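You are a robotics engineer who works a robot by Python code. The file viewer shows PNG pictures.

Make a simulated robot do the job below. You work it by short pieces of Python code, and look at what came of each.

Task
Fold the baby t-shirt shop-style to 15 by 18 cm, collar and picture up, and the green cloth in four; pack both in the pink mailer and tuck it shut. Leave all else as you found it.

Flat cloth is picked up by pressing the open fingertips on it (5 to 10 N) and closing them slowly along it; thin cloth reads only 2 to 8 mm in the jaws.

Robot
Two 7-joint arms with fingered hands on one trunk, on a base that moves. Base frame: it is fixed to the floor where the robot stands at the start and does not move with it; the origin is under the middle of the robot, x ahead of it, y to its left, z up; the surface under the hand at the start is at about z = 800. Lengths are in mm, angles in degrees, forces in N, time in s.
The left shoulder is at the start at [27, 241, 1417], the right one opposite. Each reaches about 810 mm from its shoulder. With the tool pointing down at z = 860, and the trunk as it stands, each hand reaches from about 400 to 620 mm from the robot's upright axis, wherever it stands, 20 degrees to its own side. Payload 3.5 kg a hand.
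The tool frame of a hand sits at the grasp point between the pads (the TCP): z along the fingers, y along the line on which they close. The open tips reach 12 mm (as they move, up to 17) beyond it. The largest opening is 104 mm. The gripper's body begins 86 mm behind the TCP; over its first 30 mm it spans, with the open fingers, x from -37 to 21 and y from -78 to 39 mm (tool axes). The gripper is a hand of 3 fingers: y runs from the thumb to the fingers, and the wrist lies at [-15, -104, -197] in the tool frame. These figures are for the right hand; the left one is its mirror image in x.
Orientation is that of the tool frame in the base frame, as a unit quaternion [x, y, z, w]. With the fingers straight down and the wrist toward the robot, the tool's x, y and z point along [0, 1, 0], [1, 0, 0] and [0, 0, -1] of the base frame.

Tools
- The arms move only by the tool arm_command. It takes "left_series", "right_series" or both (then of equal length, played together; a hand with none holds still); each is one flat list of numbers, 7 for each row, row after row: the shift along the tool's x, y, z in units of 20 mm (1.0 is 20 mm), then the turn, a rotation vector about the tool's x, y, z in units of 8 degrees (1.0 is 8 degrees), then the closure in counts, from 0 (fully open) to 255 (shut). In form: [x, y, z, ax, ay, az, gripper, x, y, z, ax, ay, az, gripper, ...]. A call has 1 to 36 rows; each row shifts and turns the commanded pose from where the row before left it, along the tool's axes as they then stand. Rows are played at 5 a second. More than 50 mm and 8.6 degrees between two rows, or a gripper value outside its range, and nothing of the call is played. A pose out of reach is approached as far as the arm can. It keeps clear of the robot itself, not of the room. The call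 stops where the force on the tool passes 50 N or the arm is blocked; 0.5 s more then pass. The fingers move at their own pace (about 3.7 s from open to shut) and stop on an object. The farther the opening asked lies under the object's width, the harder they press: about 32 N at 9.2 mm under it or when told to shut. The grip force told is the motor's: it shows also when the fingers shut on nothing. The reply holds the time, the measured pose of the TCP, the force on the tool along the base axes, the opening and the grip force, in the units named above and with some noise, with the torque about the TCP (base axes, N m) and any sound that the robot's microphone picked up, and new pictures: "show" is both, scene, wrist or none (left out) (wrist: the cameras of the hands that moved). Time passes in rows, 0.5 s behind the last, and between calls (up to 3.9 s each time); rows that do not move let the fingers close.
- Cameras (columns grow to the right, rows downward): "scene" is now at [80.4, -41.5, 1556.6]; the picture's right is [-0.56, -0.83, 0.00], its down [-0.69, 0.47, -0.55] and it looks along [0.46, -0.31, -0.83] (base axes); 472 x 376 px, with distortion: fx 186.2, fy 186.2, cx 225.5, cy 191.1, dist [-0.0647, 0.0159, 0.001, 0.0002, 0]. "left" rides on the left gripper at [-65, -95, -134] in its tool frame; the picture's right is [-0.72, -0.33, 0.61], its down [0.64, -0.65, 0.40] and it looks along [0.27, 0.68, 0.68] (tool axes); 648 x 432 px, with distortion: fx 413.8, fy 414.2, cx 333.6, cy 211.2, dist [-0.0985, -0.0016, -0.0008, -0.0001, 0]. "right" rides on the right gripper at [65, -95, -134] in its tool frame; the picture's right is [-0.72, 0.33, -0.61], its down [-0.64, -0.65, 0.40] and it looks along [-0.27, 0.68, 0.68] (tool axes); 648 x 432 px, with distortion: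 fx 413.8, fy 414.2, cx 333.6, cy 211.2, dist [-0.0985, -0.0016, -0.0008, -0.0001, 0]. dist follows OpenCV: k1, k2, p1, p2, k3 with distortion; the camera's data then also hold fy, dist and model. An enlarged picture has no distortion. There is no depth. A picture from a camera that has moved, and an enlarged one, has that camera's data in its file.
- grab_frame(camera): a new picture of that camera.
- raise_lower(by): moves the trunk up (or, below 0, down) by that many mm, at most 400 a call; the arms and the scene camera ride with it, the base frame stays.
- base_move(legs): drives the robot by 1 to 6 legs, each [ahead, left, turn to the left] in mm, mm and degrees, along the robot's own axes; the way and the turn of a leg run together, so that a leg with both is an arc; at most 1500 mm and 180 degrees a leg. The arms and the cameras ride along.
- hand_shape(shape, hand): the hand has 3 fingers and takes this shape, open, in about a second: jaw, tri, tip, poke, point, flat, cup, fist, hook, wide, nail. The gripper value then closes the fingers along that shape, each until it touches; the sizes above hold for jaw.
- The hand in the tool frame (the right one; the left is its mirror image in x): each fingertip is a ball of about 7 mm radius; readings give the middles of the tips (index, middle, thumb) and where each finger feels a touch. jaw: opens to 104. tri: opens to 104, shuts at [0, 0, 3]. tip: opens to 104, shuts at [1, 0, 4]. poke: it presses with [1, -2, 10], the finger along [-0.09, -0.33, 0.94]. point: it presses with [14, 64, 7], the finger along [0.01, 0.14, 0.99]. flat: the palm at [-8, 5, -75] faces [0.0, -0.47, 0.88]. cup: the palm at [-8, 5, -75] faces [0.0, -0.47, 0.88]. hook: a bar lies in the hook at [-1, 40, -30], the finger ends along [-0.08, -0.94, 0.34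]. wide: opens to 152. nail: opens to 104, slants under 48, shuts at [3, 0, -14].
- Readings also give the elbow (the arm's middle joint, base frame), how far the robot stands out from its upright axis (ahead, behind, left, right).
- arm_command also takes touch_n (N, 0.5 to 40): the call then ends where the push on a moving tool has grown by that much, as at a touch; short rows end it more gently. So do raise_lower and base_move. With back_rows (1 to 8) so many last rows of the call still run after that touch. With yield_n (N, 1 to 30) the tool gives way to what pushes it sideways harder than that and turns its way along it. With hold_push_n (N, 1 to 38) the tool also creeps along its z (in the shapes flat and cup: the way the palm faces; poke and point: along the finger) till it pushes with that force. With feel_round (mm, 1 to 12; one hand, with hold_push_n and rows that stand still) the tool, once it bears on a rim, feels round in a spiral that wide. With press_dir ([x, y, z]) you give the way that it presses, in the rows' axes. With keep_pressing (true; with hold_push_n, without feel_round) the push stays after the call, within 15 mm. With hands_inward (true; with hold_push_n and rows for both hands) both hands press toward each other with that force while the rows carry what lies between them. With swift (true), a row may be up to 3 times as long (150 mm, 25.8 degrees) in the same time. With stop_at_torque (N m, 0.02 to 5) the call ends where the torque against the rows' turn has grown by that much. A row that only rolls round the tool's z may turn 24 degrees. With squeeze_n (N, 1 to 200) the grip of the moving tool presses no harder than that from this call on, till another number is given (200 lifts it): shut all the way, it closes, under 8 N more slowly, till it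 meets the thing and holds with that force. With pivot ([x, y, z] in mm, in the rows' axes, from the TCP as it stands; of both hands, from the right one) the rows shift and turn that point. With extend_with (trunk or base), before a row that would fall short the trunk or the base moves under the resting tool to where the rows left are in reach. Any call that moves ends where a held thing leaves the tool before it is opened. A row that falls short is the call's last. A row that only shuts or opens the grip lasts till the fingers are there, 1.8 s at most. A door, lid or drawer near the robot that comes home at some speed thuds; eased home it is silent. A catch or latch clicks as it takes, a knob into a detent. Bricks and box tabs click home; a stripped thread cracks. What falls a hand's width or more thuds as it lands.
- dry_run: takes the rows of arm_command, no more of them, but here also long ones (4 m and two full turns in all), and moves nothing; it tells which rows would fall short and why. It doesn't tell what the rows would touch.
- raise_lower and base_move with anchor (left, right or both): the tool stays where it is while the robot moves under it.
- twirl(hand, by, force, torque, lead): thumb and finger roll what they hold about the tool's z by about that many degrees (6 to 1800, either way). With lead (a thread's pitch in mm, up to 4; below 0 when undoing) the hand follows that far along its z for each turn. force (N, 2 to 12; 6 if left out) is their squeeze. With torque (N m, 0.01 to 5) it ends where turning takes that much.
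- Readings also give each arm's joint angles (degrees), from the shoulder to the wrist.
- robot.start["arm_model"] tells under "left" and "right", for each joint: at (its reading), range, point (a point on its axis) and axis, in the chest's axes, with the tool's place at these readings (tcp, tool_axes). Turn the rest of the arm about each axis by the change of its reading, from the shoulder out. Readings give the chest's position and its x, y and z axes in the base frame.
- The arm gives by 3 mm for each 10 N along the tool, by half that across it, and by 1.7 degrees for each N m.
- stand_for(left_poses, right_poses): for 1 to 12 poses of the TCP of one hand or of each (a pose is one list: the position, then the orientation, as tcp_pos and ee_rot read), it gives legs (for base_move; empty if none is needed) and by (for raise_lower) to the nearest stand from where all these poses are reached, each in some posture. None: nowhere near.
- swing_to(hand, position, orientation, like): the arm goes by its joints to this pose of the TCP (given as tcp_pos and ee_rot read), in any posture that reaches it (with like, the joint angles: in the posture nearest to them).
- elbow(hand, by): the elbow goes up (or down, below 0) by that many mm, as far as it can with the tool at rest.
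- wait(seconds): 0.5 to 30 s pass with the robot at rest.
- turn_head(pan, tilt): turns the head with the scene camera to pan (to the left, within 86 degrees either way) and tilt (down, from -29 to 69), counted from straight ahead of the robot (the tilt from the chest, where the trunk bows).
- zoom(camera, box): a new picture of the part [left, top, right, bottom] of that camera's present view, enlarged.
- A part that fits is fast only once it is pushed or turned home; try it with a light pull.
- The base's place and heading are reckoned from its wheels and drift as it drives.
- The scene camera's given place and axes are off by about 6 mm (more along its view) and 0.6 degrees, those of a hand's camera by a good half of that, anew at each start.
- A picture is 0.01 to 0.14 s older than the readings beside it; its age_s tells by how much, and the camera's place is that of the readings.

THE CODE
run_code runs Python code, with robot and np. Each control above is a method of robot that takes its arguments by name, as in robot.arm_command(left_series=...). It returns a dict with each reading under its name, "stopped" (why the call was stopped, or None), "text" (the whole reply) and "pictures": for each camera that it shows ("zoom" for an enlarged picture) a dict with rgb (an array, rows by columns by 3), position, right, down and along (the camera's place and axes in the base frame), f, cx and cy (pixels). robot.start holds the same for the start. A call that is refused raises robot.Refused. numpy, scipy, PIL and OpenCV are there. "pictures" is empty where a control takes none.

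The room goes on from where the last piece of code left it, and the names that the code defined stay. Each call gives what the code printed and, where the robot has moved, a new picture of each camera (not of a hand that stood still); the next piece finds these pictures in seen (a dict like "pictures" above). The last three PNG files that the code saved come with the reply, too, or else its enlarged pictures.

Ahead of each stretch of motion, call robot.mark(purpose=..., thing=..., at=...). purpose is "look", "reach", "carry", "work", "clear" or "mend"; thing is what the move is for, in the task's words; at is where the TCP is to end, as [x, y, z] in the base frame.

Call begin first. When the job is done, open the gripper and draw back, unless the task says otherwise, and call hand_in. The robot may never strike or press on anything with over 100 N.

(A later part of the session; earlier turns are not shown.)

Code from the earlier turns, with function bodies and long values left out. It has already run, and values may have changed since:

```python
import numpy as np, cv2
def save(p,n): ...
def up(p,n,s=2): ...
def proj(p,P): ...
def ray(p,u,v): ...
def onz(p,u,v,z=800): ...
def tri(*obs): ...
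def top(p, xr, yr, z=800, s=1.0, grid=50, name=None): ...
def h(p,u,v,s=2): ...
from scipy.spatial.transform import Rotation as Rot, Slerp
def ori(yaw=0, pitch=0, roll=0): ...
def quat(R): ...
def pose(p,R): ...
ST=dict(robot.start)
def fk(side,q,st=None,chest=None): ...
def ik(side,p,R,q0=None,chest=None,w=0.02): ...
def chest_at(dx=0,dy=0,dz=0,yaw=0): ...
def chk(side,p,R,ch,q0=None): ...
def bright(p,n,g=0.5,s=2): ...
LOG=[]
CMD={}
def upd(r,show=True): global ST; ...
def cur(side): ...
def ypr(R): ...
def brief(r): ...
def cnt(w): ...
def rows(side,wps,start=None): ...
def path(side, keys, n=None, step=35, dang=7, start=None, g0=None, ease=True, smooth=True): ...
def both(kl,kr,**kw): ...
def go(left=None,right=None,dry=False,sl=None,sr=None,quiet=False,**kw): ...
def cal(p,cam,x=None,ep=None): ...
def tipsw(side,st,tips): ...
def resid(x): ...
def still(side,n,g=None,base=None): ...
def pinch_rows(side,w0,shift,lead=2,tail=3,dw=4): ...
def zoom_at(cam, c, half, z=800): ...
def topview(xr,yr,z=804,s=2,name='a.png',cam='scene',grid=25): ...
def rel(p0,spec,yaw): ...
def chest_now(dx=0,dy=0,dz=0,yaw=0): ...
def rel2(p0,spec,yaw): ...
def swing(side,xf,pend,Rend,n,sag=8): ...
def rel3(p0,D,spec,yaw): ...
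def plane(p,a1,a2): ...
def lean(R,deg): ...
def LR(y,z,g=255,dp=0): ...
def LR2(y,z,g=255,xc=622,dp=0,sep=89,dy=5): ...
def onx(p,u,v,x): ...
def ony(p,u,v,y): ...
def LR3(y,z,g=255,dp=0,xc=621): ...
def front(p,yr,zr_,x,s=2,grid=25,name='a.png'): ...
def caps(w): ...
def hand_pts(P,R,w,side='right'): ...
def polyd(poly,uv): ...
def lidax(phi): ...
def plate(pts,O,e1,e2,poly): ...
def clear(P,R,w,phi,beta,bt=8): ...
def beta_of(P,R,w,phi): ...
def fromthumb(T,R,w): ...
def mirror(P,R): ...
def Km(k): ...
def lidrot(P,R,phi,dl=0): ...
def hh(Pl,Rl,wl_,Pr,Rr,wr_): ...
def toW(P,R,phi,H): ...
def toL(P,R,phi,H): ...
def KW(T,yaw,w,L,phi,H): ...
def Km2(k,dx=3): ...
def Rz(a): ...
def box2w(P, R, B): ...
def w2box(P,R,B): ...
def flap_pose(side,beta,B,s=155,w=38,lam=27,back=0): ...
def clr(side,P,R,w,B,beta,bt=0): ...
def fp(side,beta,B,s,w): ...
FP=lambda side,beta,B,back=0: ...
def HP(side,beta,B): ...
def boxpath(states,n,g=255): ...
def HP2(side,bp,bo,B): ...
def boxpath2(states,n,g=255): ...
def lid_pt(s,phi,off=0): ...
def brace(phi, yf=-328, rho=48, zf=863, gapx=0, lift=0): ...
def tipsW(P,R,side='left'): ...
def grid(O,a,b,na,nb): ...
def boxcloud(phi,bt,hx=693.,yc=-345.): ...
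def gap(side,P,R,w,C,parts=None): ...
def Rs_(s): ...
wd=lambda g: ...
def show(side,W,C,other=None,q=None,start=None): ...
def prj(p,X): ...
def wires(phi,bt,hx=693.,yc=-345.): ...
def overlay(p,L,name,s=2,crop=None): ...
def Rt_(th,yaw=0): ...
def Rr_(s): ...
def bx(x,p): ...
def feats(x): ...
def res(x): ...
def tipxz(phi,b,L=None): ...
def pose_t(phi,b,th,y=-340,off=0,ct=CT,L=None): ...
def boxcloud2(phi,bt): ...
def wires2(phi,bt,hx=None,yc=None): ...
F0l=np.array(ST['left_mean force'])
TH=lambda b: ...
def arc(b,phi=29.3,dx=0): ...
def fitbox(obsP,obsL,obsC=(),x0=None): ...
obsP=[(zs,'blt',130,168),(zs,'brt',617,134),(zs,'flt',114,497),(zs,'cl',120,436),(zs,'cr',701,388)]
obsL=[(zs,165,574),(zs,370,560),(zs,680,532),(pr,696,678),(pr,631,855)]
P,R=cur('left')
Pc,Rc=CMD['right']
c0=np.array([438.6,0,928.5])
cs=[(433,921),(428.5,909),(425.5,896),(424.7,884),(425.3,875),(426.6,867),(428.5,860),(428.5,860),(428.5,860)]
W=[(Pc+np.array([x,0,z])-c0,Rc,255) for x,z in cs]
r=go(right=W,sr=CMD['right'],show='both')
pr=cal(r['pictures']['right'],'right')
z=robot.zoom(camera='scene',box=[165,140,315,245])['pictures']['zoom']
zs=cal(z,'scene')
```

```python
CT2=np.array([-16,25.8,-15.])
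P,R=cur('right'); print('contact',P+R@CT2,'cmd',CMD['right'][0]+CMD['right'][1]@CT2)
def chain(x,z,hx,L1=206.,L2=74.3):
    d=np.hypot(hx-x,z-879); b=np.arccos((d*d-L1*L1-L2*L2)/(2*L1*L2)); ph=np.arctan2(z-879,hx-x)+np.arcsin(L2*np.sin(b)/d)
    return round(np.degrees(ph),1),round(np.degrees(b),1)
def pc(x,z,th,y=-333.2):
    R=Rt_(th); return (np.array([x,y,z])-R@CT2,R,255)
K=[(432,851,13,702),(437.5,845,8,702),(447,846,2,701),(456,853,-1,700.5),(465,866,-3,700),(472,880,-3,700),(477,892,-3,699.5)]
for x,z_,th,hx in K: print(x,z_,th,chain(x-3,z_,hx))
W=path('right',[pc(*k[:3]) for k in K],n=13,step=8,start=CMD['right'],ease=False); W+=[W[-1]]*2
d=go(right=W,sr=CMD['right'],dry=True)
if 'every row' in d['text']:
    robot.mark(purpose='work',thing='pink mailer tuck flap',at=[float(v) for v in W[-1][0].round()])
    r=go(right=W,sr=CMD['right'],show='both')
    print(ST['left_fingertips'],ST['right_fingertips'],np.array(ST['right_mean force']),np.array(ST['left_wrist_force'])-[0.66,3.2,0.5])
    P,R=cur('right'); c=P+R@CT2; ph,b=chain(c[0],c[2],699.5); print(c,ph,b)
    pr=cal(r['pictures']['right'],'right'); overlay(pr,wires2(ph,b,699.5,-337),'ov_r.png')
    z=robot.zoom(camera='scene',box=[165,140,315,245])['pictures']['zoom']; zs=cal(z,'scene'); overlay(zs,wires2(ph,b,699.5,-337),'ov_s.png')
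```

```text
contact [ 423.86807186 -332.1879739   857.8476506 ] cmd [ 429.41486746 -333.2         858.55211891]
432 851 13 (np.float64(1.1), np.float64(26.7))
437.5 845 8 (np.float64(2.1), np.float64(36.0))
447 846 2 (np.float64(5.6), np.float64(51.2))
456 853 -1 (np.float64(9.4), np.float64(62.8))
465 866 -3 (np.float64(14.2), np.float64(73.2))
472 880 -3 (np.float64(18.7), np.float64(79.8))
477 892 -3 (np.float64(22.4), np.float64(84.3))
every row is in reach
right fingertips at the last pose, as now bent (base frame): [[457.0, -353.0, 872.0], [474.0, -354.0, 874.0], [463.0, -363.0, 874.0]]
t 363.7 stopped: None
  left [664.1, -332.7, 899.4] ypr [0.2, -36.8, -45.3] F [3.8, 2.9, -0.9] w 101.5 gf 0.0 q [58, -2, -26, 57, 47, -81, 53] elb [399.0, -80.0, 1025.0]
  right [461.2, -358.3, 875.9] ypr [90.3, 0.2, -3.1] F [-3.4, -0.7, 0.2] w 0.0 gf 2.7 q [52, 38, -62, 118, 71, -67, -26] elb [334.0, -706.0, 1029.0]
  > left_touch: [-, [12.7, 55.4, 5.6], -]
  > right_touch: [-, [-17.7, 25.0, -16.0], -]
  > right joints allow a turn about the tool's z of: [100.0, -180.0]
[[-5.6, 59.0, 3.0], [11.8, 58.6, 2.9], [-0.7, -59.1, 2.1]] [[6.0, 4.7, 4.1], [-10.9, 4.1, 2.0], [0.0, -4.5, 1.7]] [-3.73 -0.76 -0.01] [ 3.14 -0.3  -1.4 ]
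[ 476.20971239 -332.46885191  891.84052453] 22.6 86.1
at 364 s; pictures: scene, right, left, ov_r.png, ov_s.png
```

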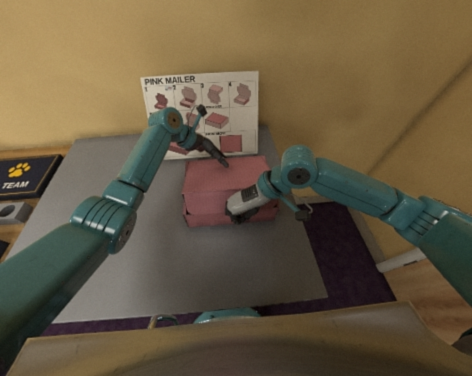

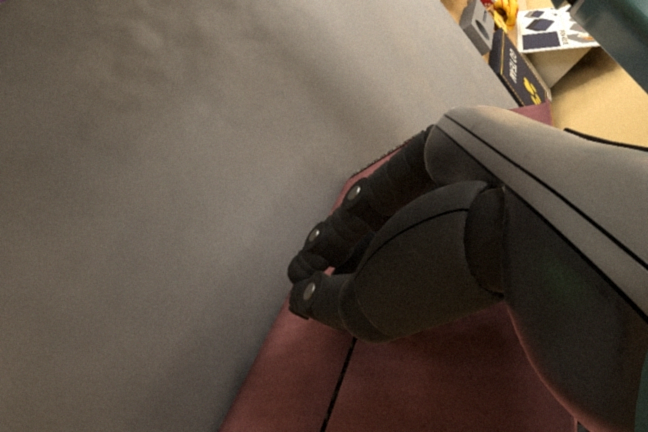

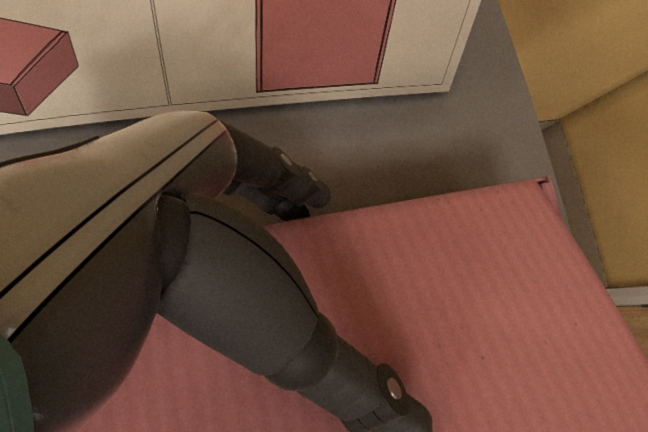

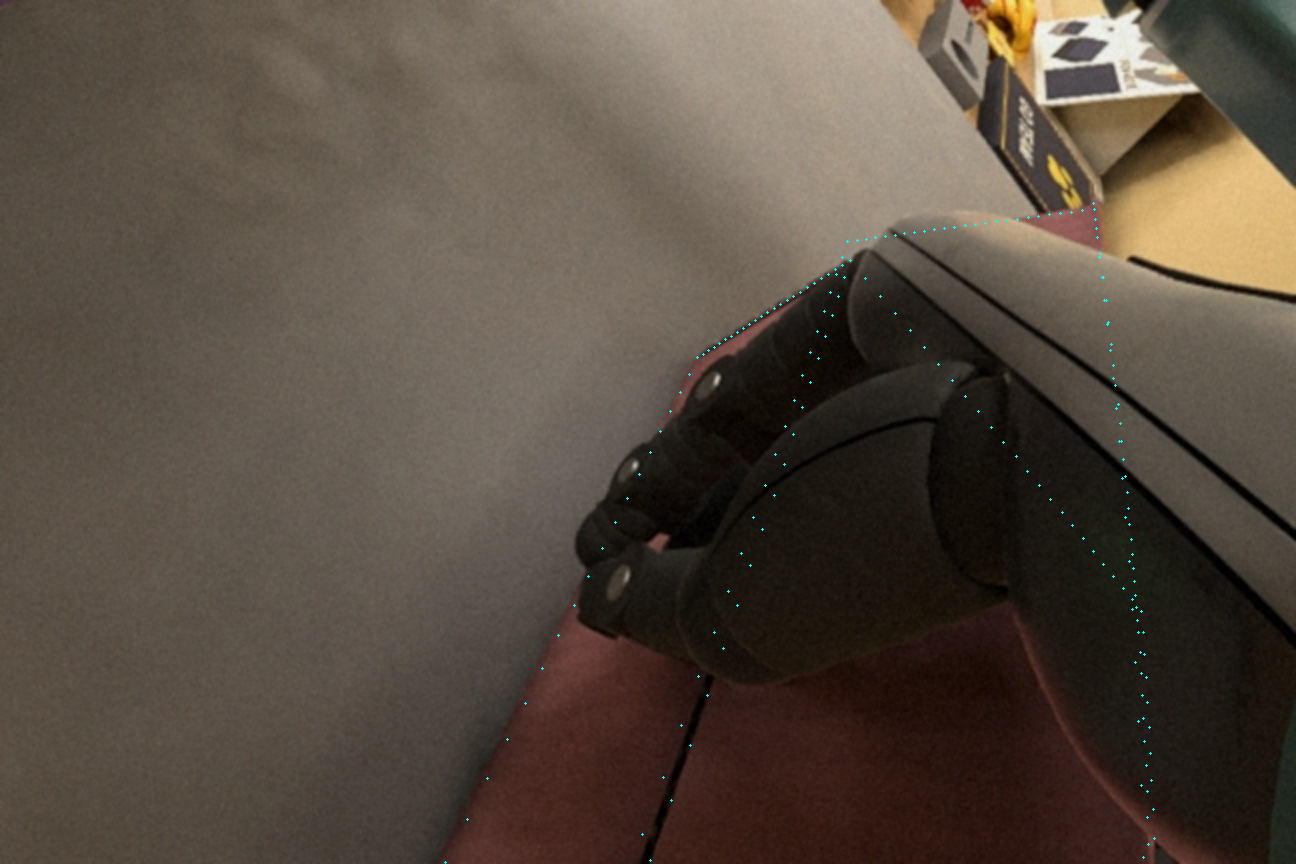

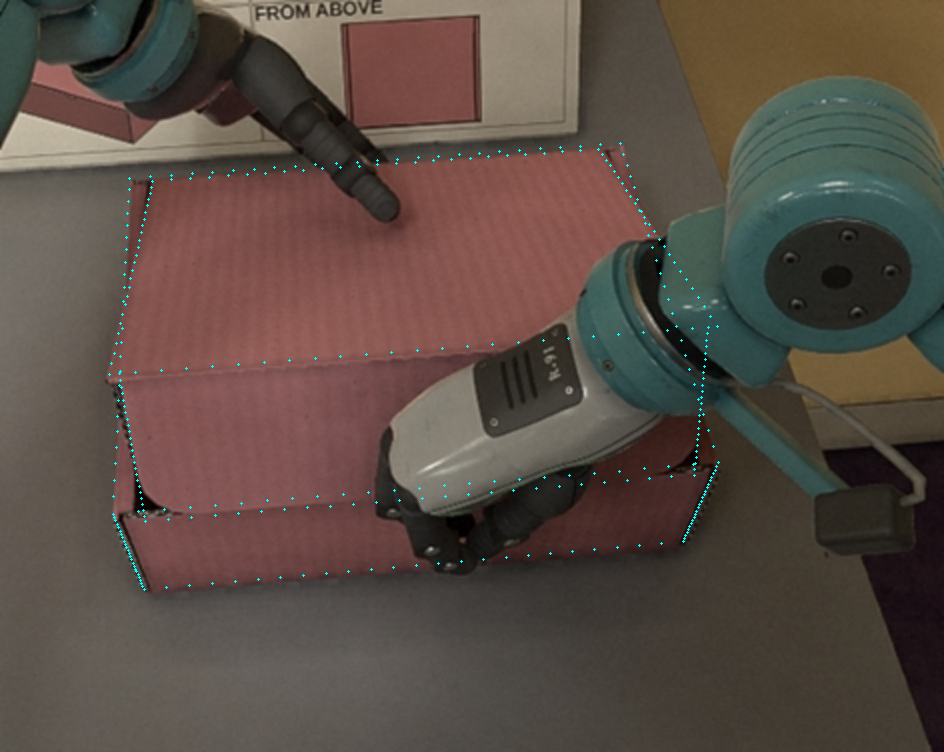

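```python
K=[(480.5,900,-4),(486,906,-5),(492,907.5,-6),(496,907,-7)]
W=path('right',[pc(*k) for k in K],n=6,step=8,start=CMD['right'],ease=False); W+=[W[-1]]*2
for P,R,g in W: print((P+R@np.array([-10.9,4.1,2.])).round(1),(P+R@np.array([6,4.7,4.1])).round(1),(P+R@np.array([0,-4.5,1.7])).round(1))
d=go(right=W,sr=CMD['right'],dry=True)
if 'every row' in d['text']:
    robot.mark(purpose='work',thing='pink mailer tuck flap',at=[float(v) for v in W[-1][0].round()])
    r=go(right=W,sr=CMD['right'],show='both')
    print(ST['left_fingertips'],ST['right_fingertips'],np.array(ST['right_mean force']),np.array(ST['left_wrist_force'])-[0.66,3.2,0.5])
    P,R=cur('right'); c=P+R@CT2+[1.5,0,0]; ph,b=chain(c[0],c[2],698); print(c,ph,b)
    pr=cal(r['pictures']['right'],'right'); overlay(pr,wires2(ph,b,698,-337),'ov_r.png')
    z=robot.zoom(camera='scene',box=[165,140,315,245])['pictures']['zoom']; zs=cal(z,'scene'); overlay(zs,wires2(ph,b,698,-337),'ov_s.png')
```

```text
[ 474.6 -354.9  879.2] [ 457.8 -354.3  876.1] [ 463.7 -363.5  878.8]
[ 476.9 -354.9  883.2] [ 460.2 -354.3  879.9] [ 466.  -363.5  882.7]
[ 480.  -354.9  887. ] [ 463.3 -354.3  883.5] [ 469.1 -363.5  886.4]
[ 483.8 -354.9  889.1] [ 467.2 -354.3  885.5] [ 472.9 -363.5  888.4]
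[ 488.5 -354.9  890.1] [ 471.9 -354.3  886.2] [ 477.6 -363.5  889.2]
[ 493.  -354.9  889.5] [ 476.5 -354.3  885.4] [ 482.2 -363.5  888.5]
[ 493.  -354.9  889.5] [ 476.5 -354.3  885.4] [ 482.2 -363.5  888.5]
[ 493.  -354.9  889.5] [ 476.5 -354.3  885.4] [ 482.2 -363.5  888.5]
every row is in reach
right fingertips at the last pose, as now bent (base frame): [[477.0, -353.0, 885.0], [494.0, -354.0, 888.0], [483.0, -363.0, 888.0]]
t 365.8 stopped: None
  left [666.5, -331.8, 900.6] ypr [0.3, -36.2, -45.3] F [9.7, 4.1, -0.7] w 101.8 gf 0.2 q [58, -2, -26, 57, 47, -80, 53] elb [399.0, -79.0, 1026.0]
  right [478.8, -359.0, 889.4] ypr [90.7, 0.3, -6.8] F [-10.1, -1.7, 0.9] w 0.0 gf 3.7 q [54, 38, -61, 117, 70, -67, -27] elb [340.0, -706.0, 1034.0]
  > left_touch: [-, [11.9, 58.6, 5.5], -]
  > right_touch: [-, [-13.3, 0.0, 9.1], -]
  > right joints allow a turn about the tool's z of: [120.0, -180.0]
[[-5.6, 59.0, 3.0], [10.0, 62.2, 2.7], [-0.7, -59.1, 2.1]] [[6.0, 4.7, 4.1], [-11.1, 2.0, 3.6], [-0.8, -5.3, 3.8]] [-9.38 -1.56  0.91] [ 9.04  0.9  -1.2 ]
[ 494.10238912 -333.11677088  906.3172251 ] 28.4 100.6
at 366 s; pictures: scene, right, ov_r.png, ov_s.png
```

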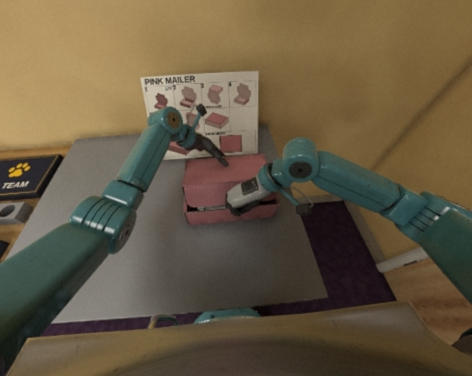

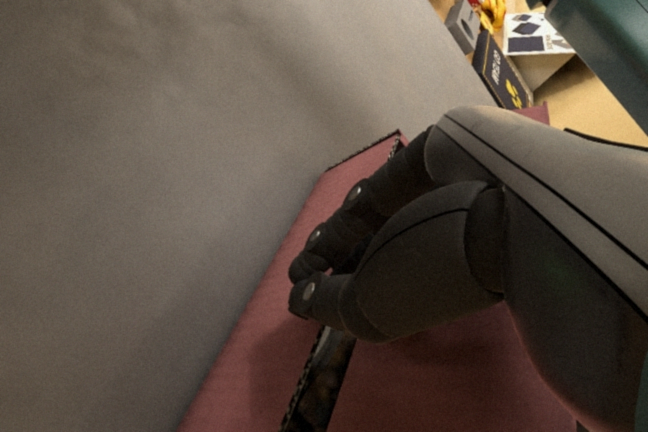

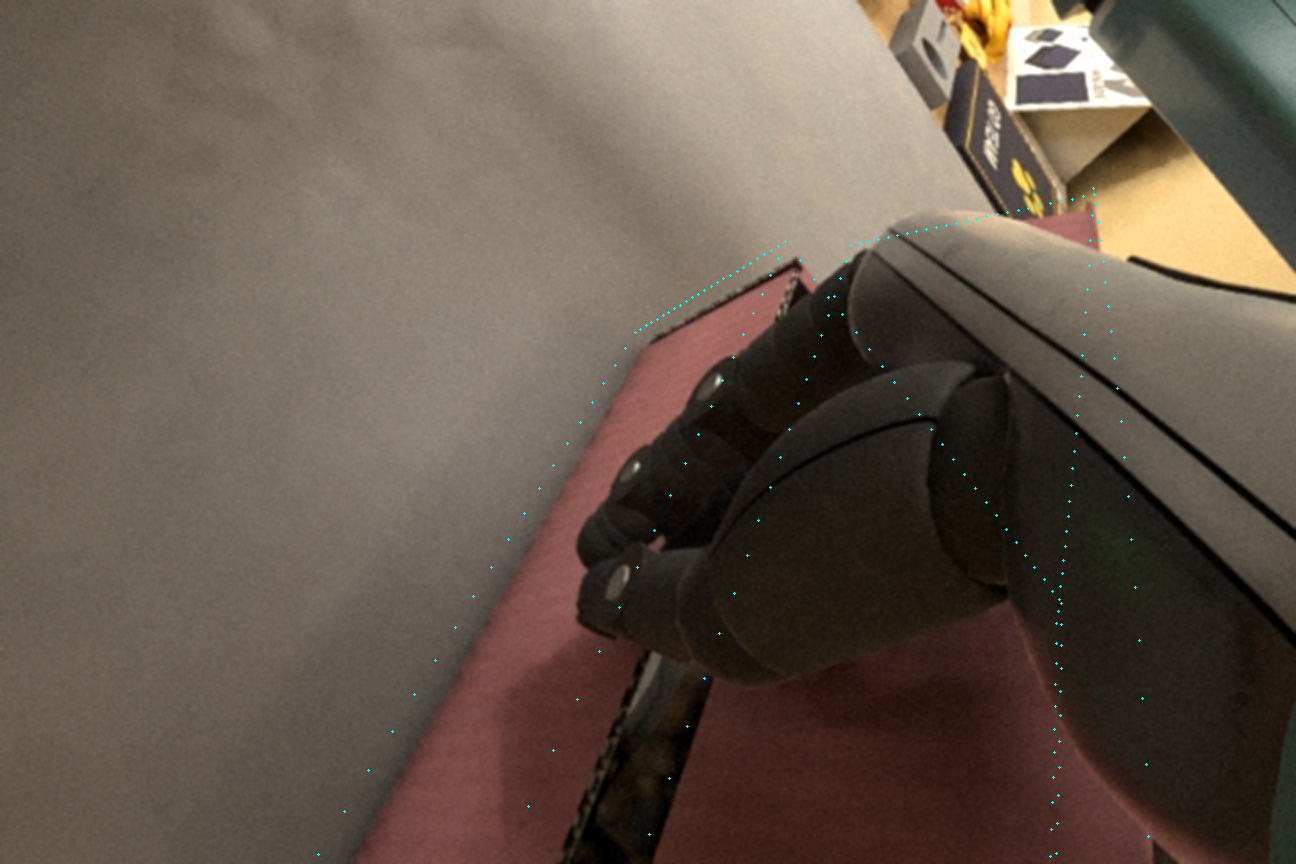

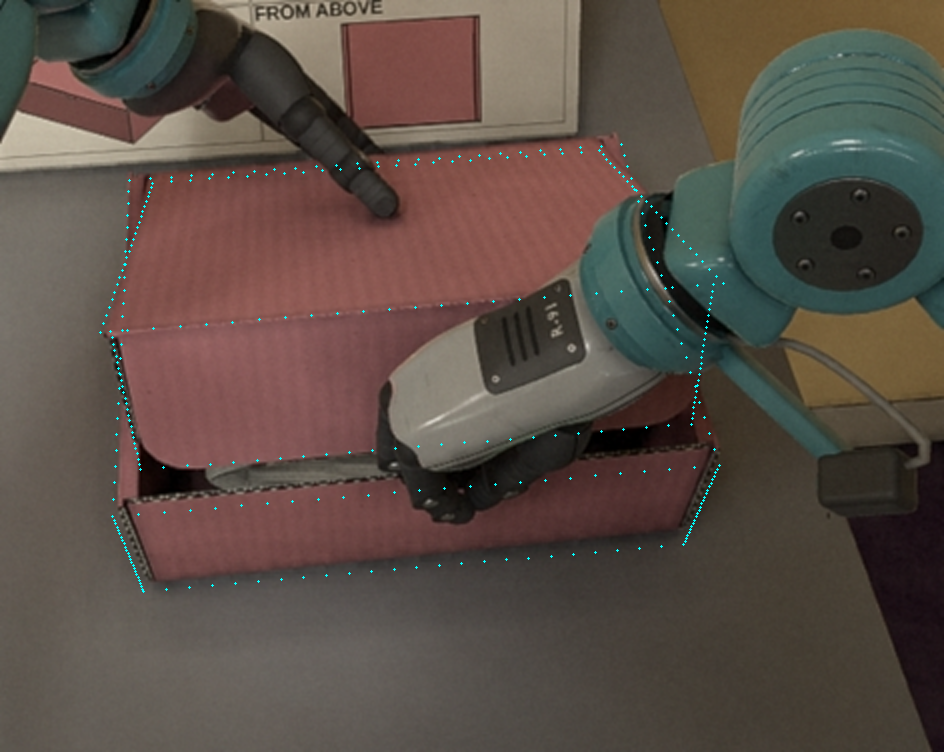

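```python
obsP=[(zs,'blt',135,174),(zs,'brt',618,135),(zs,'flt',120,505),(zs,'flb',151,580),(zs,'frt',714,449),(zs,'frb',683,530),(zs,'cl',106,333),(pr,'flt',797,258),(pr,'flb',648,341),(pr,'cl',1091,205)]
obsL=[(zs,210,466),(zs,360,452),(zs,620,429),(pr,712,685),(pr,655,858)]
Y=fitbox(obsP,obsL,[(zs,250,320),(zs,480,301)],x0=[705,-337,0,28,100])
P,R=cur('right'); print('touch',P+R@np.array(ST['right_touch'][1]),'edge contact',P+R@CT2)
# rim: intersect rays of its outer top edge from both cameras
def line_xz(A,B):
    N=[];b=[]
    for p,(u0,v0),(u1,v1) in (A,B):
        n_=np.cross(ray(*h(p,u0,v0)),ray(*h(p,u1,v1))); n_/=np.linalg.norm(n_); N.append(n_); b.append(n_@p['position'])
    N=np.array(N); b=np.array(b); return np.linalg.solve(N[:,[0,2]],b-N[:,1]*(-380)).round(1)
print('rim outer',line_xz((zs,(150,505),(690,455)),(pr,(640,655),(560,855))))
print('tuck edge',line_xz((zs,(210,466),(620,429)),(pr,(712,685),(655,858))))
```

```text
[ 7.046e+02 -3.375e+02  4.000e-01  2.710e+01  9.810e+01] res 2.9 0.99
{'flt': [492.0, -199.0, 880.0], 'frt': [494.0, -478.0, 880.0], 'flb': [492.0, -199.0, 800.0], 'frb': [494.0, -478.0, 800.0], 'blt': [706.0, -198.0, 880.0], 'brt': [708.0, -477.0, 880.0], 'brb': [708.0, -477.0, 800.0], 'cl': [520.0, -212.0, 973.0], 'cr': [522.0, -466.0, 973.0], 't0': [496.0, -239.0, 903.0], 't1': [498.0, -439.0, 903.0]}
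touch [ 493.07823237 -358.78439246  881.93102458] edge contact [ 492.60238912 -333.11677088  906.3172251 ]
rim outer [470.3 918.4]
tuck edge [487.  917.6]
at 366 s; pictures: none, as the robot has not moved
```

```python
W=[pc(496,909.5,-7),pc(496,911.5,-7),pc(496.3,913,-7)]; W+=[W[-1]]*2
robot.mark(purpose='work',thing='pink mailer tuck flap',at=[float(v) for v in W[-1][0].round()])
r=go(right=W,sr=CMD['right'],show='both')
print(ST['left_fingertips'],ST['right_fingertips'],np.array(ST['right_mean force']),np.array(ST['left_wrist_force'])-[0.66,3.2,0.5])
P,R=cur('right'); c=P+R@CT2+[3,0,-3]; ph,b=chain(c[0],c[2],699); print(c,ph,b)
pr=cal(r['pictures']['right'],'right'); overlay(pr,wires2(ph,b,699,-337),'ov_r.png')
z=robot.zoom(camera='scene',box=[165,140,315,245])['pictures']['zoom']; zs=cal(z,'scene'); overlay(zs,wires2(ph,b,699,-337),'ov_s.png')
```

```text
t 367.1 stopped: None
  left [667.3, -331.0, 900.4] ypr [0.5, -36.2, -45.1] F [11.3, 4.9, -1.3] w 101.8 gf 0.0 q [58, -2, -26, 57, 47, -80, 53] elb [400.0, -79.0, 1026.0]
  right [477.7, -358.6, 894.9] ypr [90.5, 0.2, -6.9] F [-11.5, -2.3, 0.6] w 0.0 gf 3.1 q [55, 38, -60, 118, 70, -68, -26] elb [341.0, -706.0, 1036.0]
  > left_touch: [-, [12.8, 56.3, 6.0], [4.0, -58.7, 6.6]]
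  > right_touch: [-, [-13.0, -1.8, 8.6], -]
  > right joints allow a turn about the tool's z of: [120.0, -180.0]
[[-5.6, 59.0, 3.0], [12.0, 59.7, 4.0], [-0.9, -59.4, 0.8]] [[6.0, 4.7, 4.1], [-11.1, 2.0, 3.6], [-1.4, -5.2, 2.5]] [-11.46  -2.32   0.42] [10.64  1.7  -1.8 ]
[ 494.57514986 -332.74418701  908.79961986] 29.0 99.9
at 367 s; pictures: scene, right, ov_r.png, ov_s.png
```

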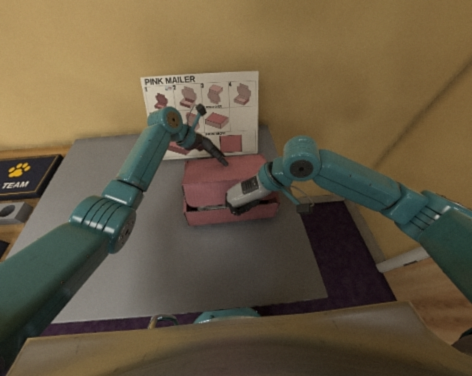

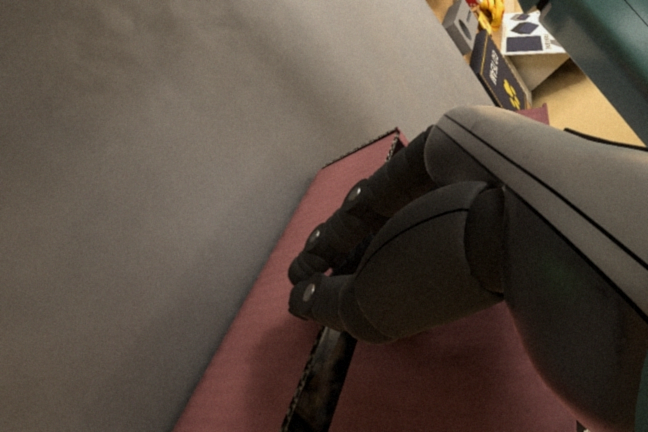

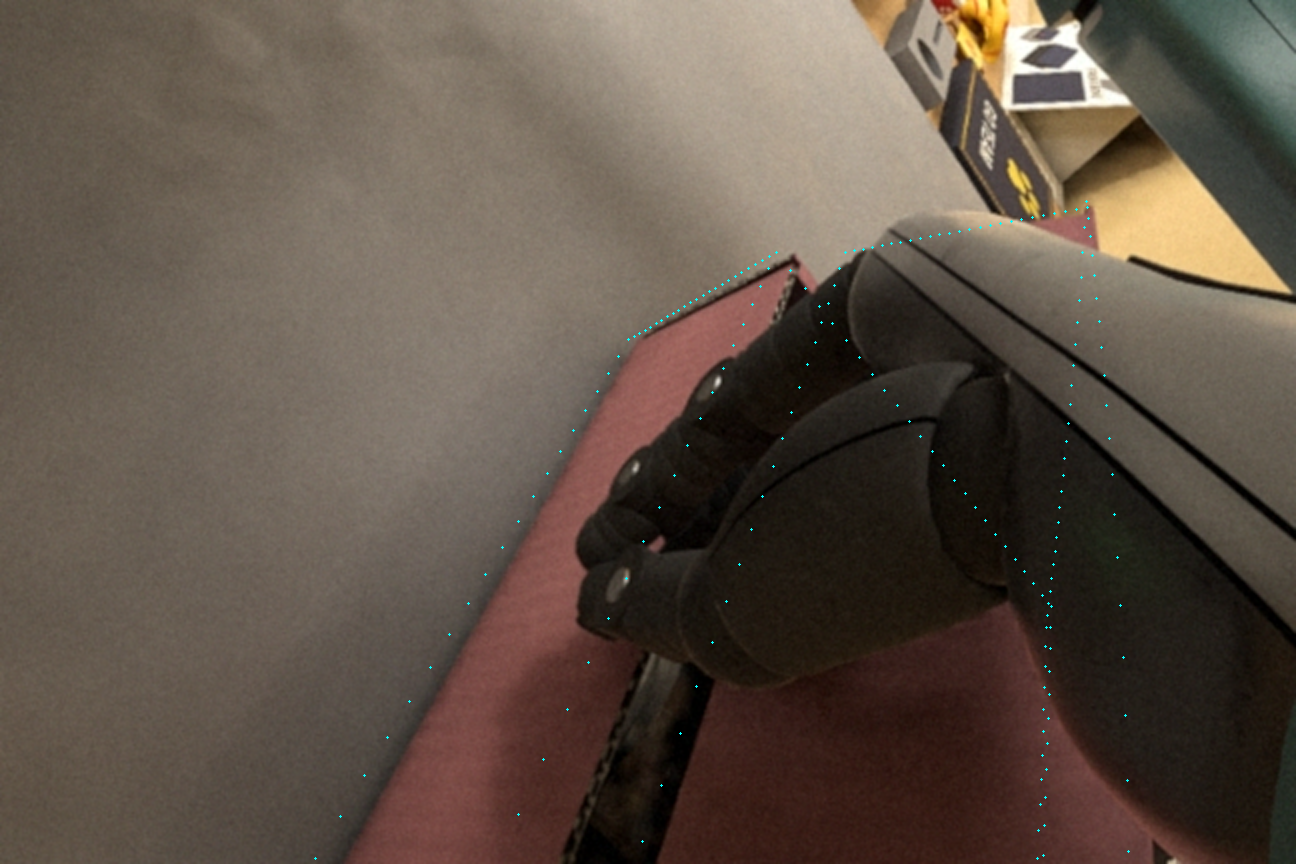

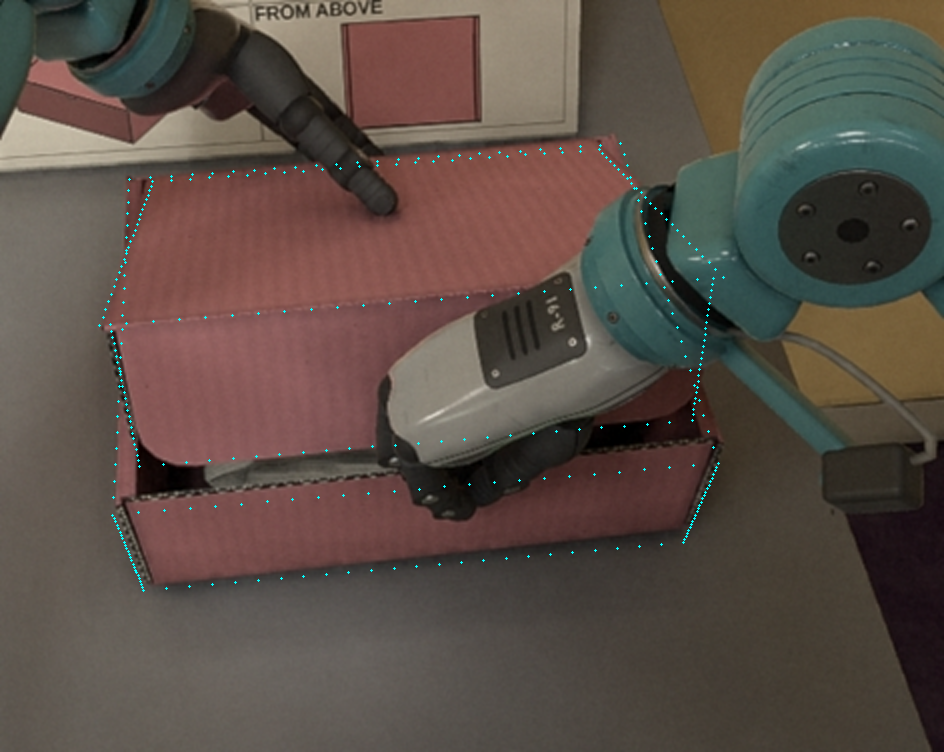

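```python
W=[pc(492.5,912.5,-7),pc(488.5,912.5,-7),pc(485.5,912.5,-7)]; W+=[W[-1]]*2
robot.mark(purpose='mend',thing='pink mailer tuck flap',at=[float(v) for v in W[-1][0].round()])
r=go(right=W,sr=CMD['right'],show='both')
print(ST['left_fingertips'],ST['right_fingertips'],np.array(ST['right_mean force']),np.array(ST['left_wrist_force'])-[0.66,3.2,0.5])
P,R=cur('right'); c=P+R@CT2+[3,0,-3]; ph,b=chain(c[0],c[2],698); print(c,ph,b)
pr=cal(r['pictures']['right'],'right'); overlay(pr,wires2(ph,b,698,-337),'ov_r.png')
z=robot.zoom(camera='scene',box=[165,140,315,245])['pictures']['zoom']; zs=cal(z,'scene'); overlay(zs,wires2(ph,b,698,-337),'ov_s.png')
```

```text
t 368.6 stopped: None
  left [665.0, -331.9, 899.2] ypr [0.3, -36.8, -45.2] F [6.0, 4.0, -1.3] w 91.5 gf 0.1 q [58, -2, -26, 56, 47, -81, 53] elb [400.0, -80.0, 1026.0]
  right [469.7, -358.1, 894.8] ypr [90.4, 0.2, -7.1] F [-5.6, -1.6, -0.3] w 0.0 gf 2.8 q [54, 39, -61, 120, 69, -68, -25] elb [338.0, -708.0, 1035.0]
  > left_touch: [-, [13.5, 52.0, 5.9], [5.1, -61.8, 8.2]]
  > right_touch: [-, [-13.5, -0.2, 8.9], -]
  > right joints allow a turn about the tool's z of: [100.0, -180.0]
[[-5.6, 59.0, 3.0], [10.5, 55.7, 3.9], [-0.6, -57.0, 1.0]] [[6.0, 4.7, 4.1], [-10.8, 3.1, 2.8], [-1.4, -5.2, 2.5]] [-6.63 -1.65 -0.04] [ 5.34  0.8  -1.8 ]
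[ 486.55941766 -332.27428723  908.75845222] 28.3 94.4
at 370 s; pictures: scene, right, left, ov_r.png, ov_s.png
```

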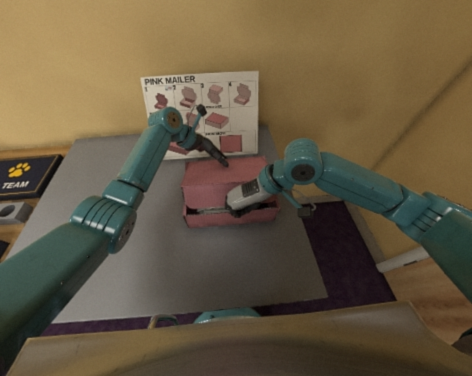

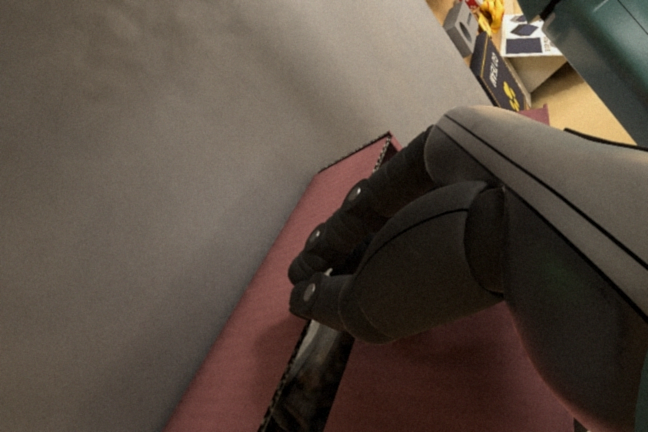

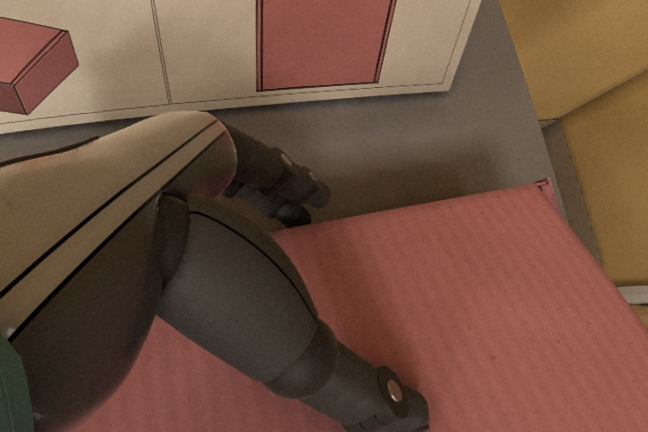

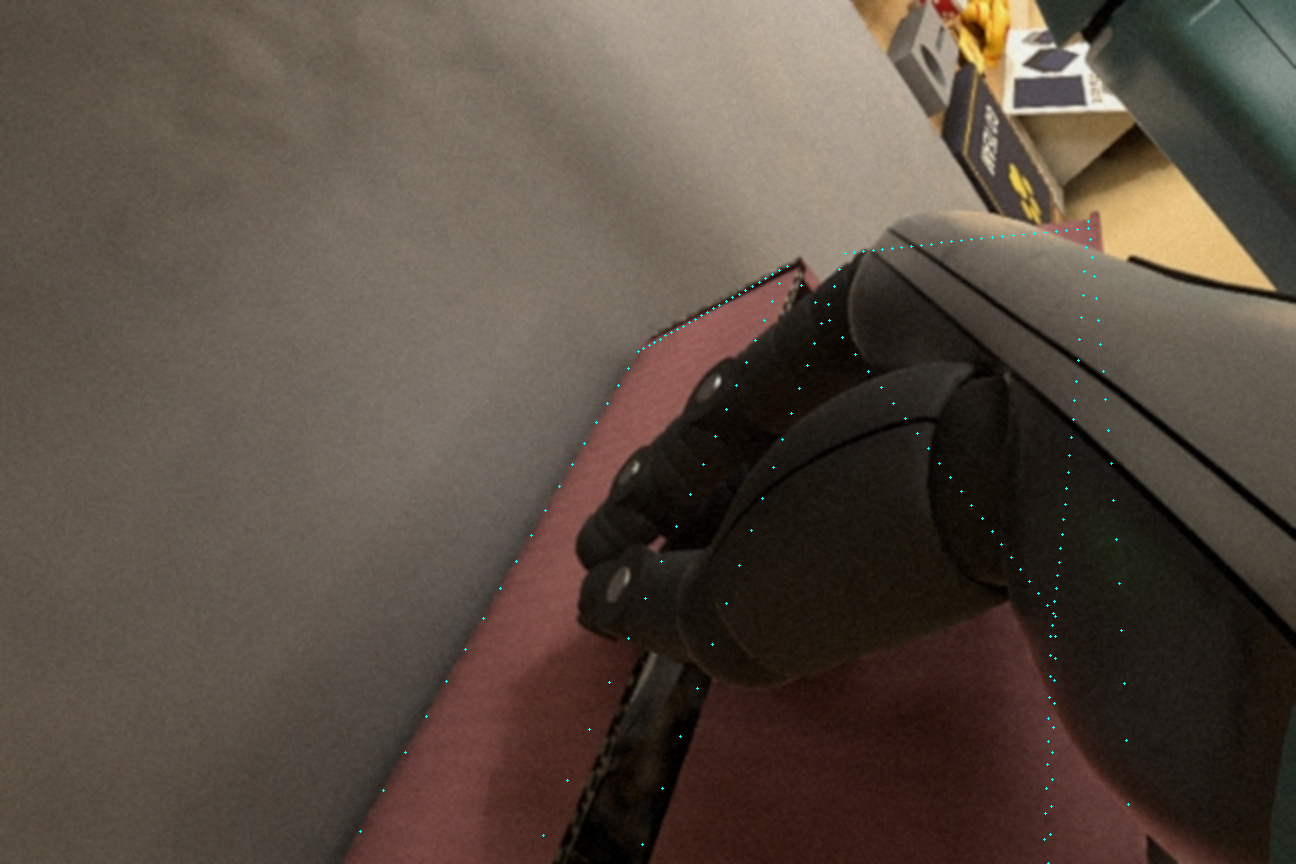

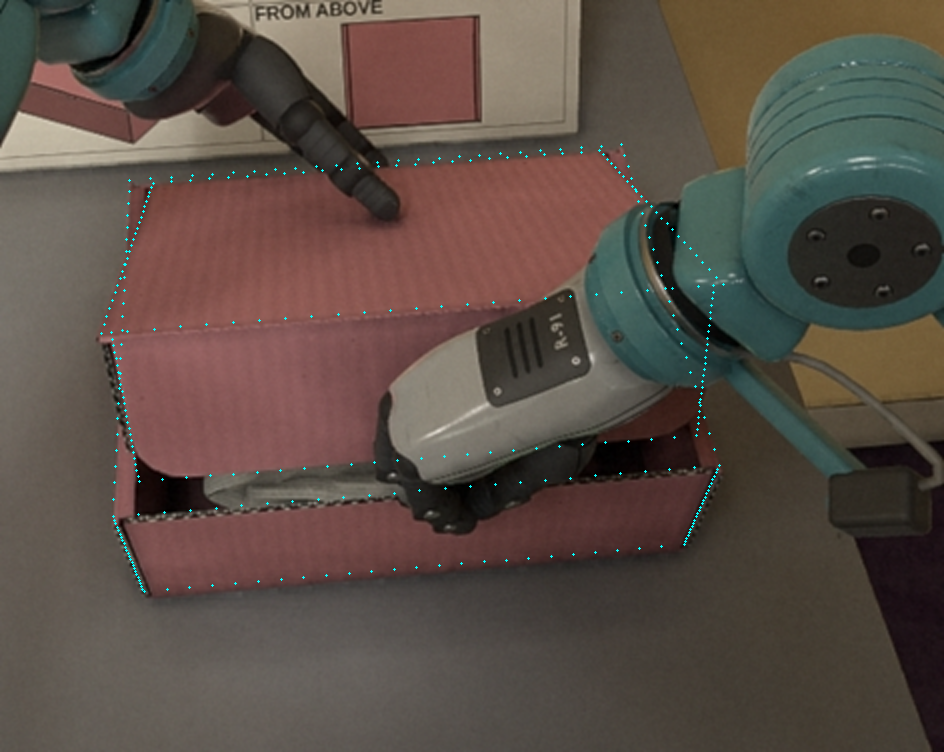

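```python
r=upd(robot.wait(seconds=0.5))
print(ST['left_fingertips'],ST['right_fingertips'],np.array(ST['right_mean force']),np.array(ST['left_mean force'])-[0.66,3.2,0.5])
P,R=cur('right'); c=P+R@CT2+[3,0,-3]; ph,b=chain(c[0],c[2],695); print(c,ph,b)
pr=cal(robot.grab_frame(camera='right')['pictures']['right'],'right'); overlay(pr,wires2(ph,b,695,-337),'ov_r.png')
z=robot.zoom(camera='scene',box=[165,140,315,245])['pictures']['zoom']; zs=cal(z,'scene'); overlay(zs,wires2(ph,b,695,-337),'ov_s.png')
```

```text
t 372.1 stopped: None
  left [663.2, -332.9, 899.9] ypr [0.1, -37.1, -45.3] F [2.8, 3.5, 1.3] w 92.4 gf 0.0 q [58, -2, -26, 57, 47, -81, 53] elb [400.0, -80.0, 1026.0]
  right [471.0, -358.2, 895.4] ypr [90.4, 0.3, -7.3] F [-2.6, -1.3, 0.1] w 0.0 gf 3.2 q [54, 39, -61, 120, 69, -68, -25] elb [338.0, -708.0, 1035.0]
  > left_touch: [-, [14.0, 53.9, 7.0], [5.3, -60.1, 9.1]]
  > right_touch: [-, [-17.8, 25.0, -15.7], -]
[[-5.6, 59.0, 3.0], [11.3, 59.1, 3.4], [-1.0, -54.6, 1.6]] [[7.2, 4.3, 4.3], [-11.1, 4.6, 3.2], [0.2, -4.7, 2.6]] [-2.59 -1.11  0.11] [2.06 0.35 0.84]
[ 487.78861334 -332.40684399  909.46538148] 28.9 97.7
at 373 s; pictures: scene, ov_r.png, ov_s.png
```

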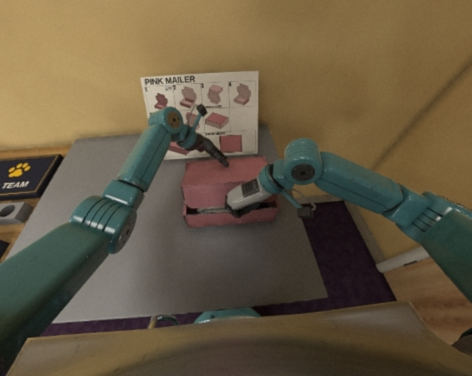

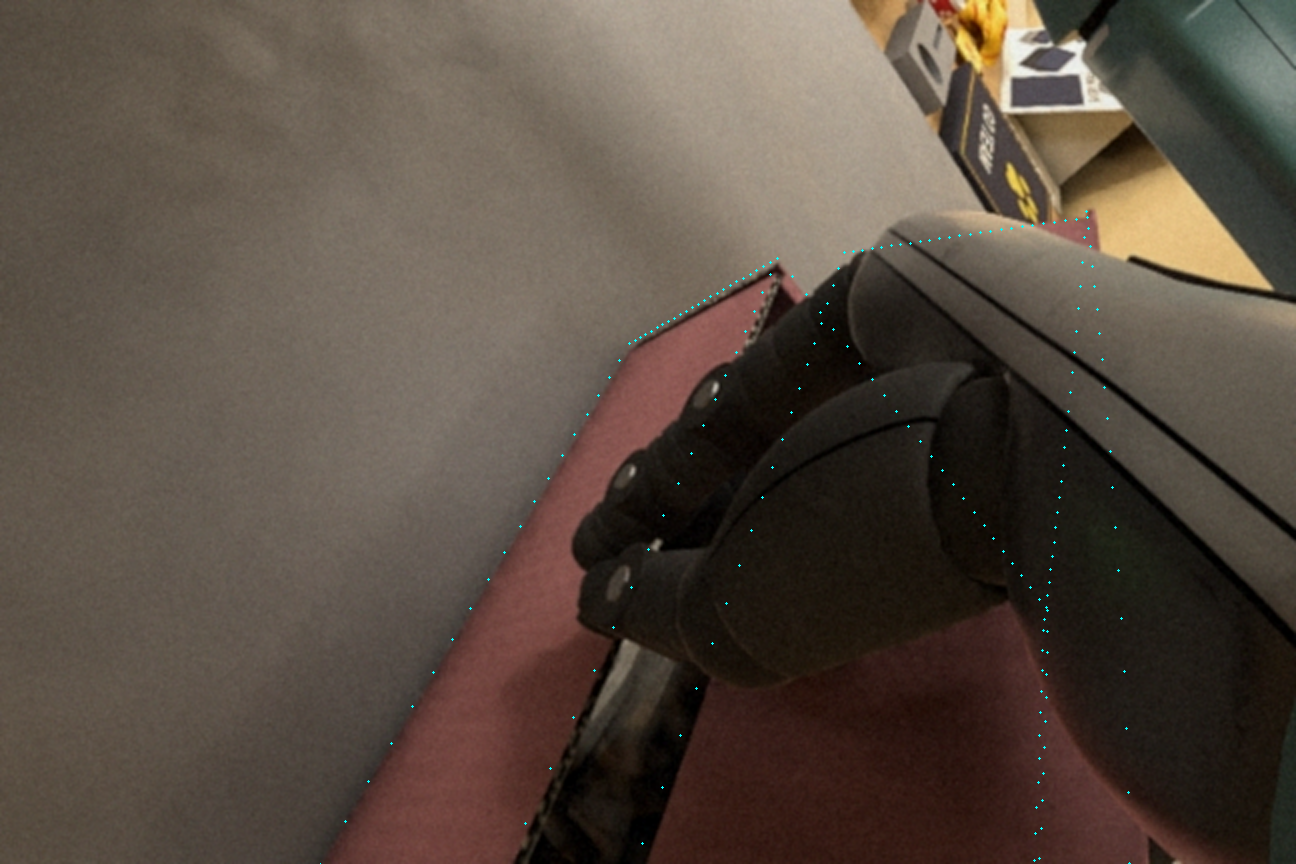

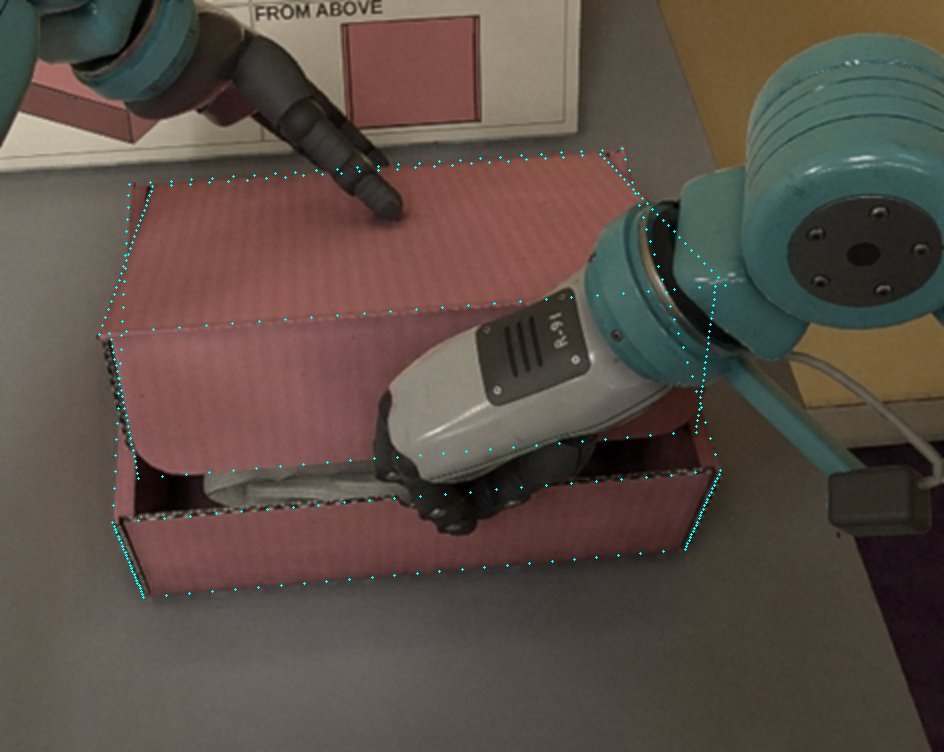

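```python
PL0,RL0=CMD['left']; FT=PL0+RL0@np.array([11.3,59.1,3.4])
def lrot(a,dz=0):
    Q=Rot.from_euler('y',-a,degrees=True).as_matrix(); return (FT+Q@(PL0-FT)+[0,0,dz],Q@RL0,0)
Wr=[pc(488,913,-7),pc(491,913,-7.5),pc(493,913,-8)]; Wr+=[Wr[-1]]*10
Wl=[lrot(a) for a in (0,0,0,0.8,2.3,4.2,6.2,8.2,10.2,12,13.3,13.3,13.3)]
print(hh(Wl[-1][0],Wl[-1][1],104,Wr[-1][0],Wr[-1][1],0),tipsW(*Wl[-1][:2]))
d=go(left=Wl,right=Wr,sl=CMD['left'],sr=CMD['right'],dry=True)
if 'every row' in d['text']:
    robot.mark(purpose='work',thing='pink mailer lid and tuck flap',at=[float(v) for v in Wl[-1][0].round()])
    r=go(left=Wl,right=Wr,sl=CMD['left'],sr=CMD['right'],show='both')
    print(ST['left_fingertips'],ST['right_fingertips'],np.array(ST['right_mean force']),np.array(ST['left_mean force'])-[0.66,3.2,0.5])
    pr=cal(r['pictures']['right'],'right'); overlay(pr,wires2(16,104,696.5,-337),'ov_r.png')
    z=robot.zoom(camera='scene',box=[165,140,315,245])['pictures']['zoom']; zs=cal(z,'scene'); overlay(zs,wires2(16,104,696.5,-337),'ov_s.png')
```

```text
(92, 'th', 'mid') [[707.2, -339.5, 868.4], [704.0, -328.3, 855.7], [598.9, -334.9, 911.9]]
every row is in reach
left fingertips at the last pose, as now bent (base frame): [[709.0, -339.0, 867.0], [704.0, -328.0, 856.0], [604.0, -335.0, 910.0]]
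right fingertips at the last pose, as now bent (base frame): [[474.0, -353.0, 891.0], [491.0, -354.0, 895.0], [480.0, -363.0, 894.0]]
t 378.0 stopped: None
  left [655.4, -333.3, 893.4] ypr [0.3, -24.4, -45.2] F [5.7, 2.2, 7.2] w 91.2 gf 0.1 q [51, 5, -34, 73, 46, -71, 57] elb [375.0, -47.0, 994.0]
  right [477.1, -358.5, 894.4] ypr [90.5, 0.3, -7.8] F [-5.2, -0.7, -2.7] w 0.0 gf 3.3 q [54, 38, -61, 119, 69, -67, -26] elb [339.0, -707.0, 1035.0]
  > left_touch: [-, -, [4.4, -57.5, 8.5]]
  > right_touch: [-, [-16.8, 19.3, -6.4], -]
  > left joints allow a turn about the tool's z of: [70.0, -60.0]
  > right joints allow a turn about the tool's z of: [120.0, -180.0]
[[-5.6, 59.0, 3.0], [11.3, 59.1, 3.4], [-1.6, -52.3, 2.2]] [[7.2, 4.3, 4.3], [-11.1, 4.6, 3.2], [0.2, -4.7, 2.6]] [-5.21 -0.92 -2.36] [ 5.12 -0.64  6.69]
at 379 s; pictures: scene, right, left, ov_r.png, ov_s.png
```

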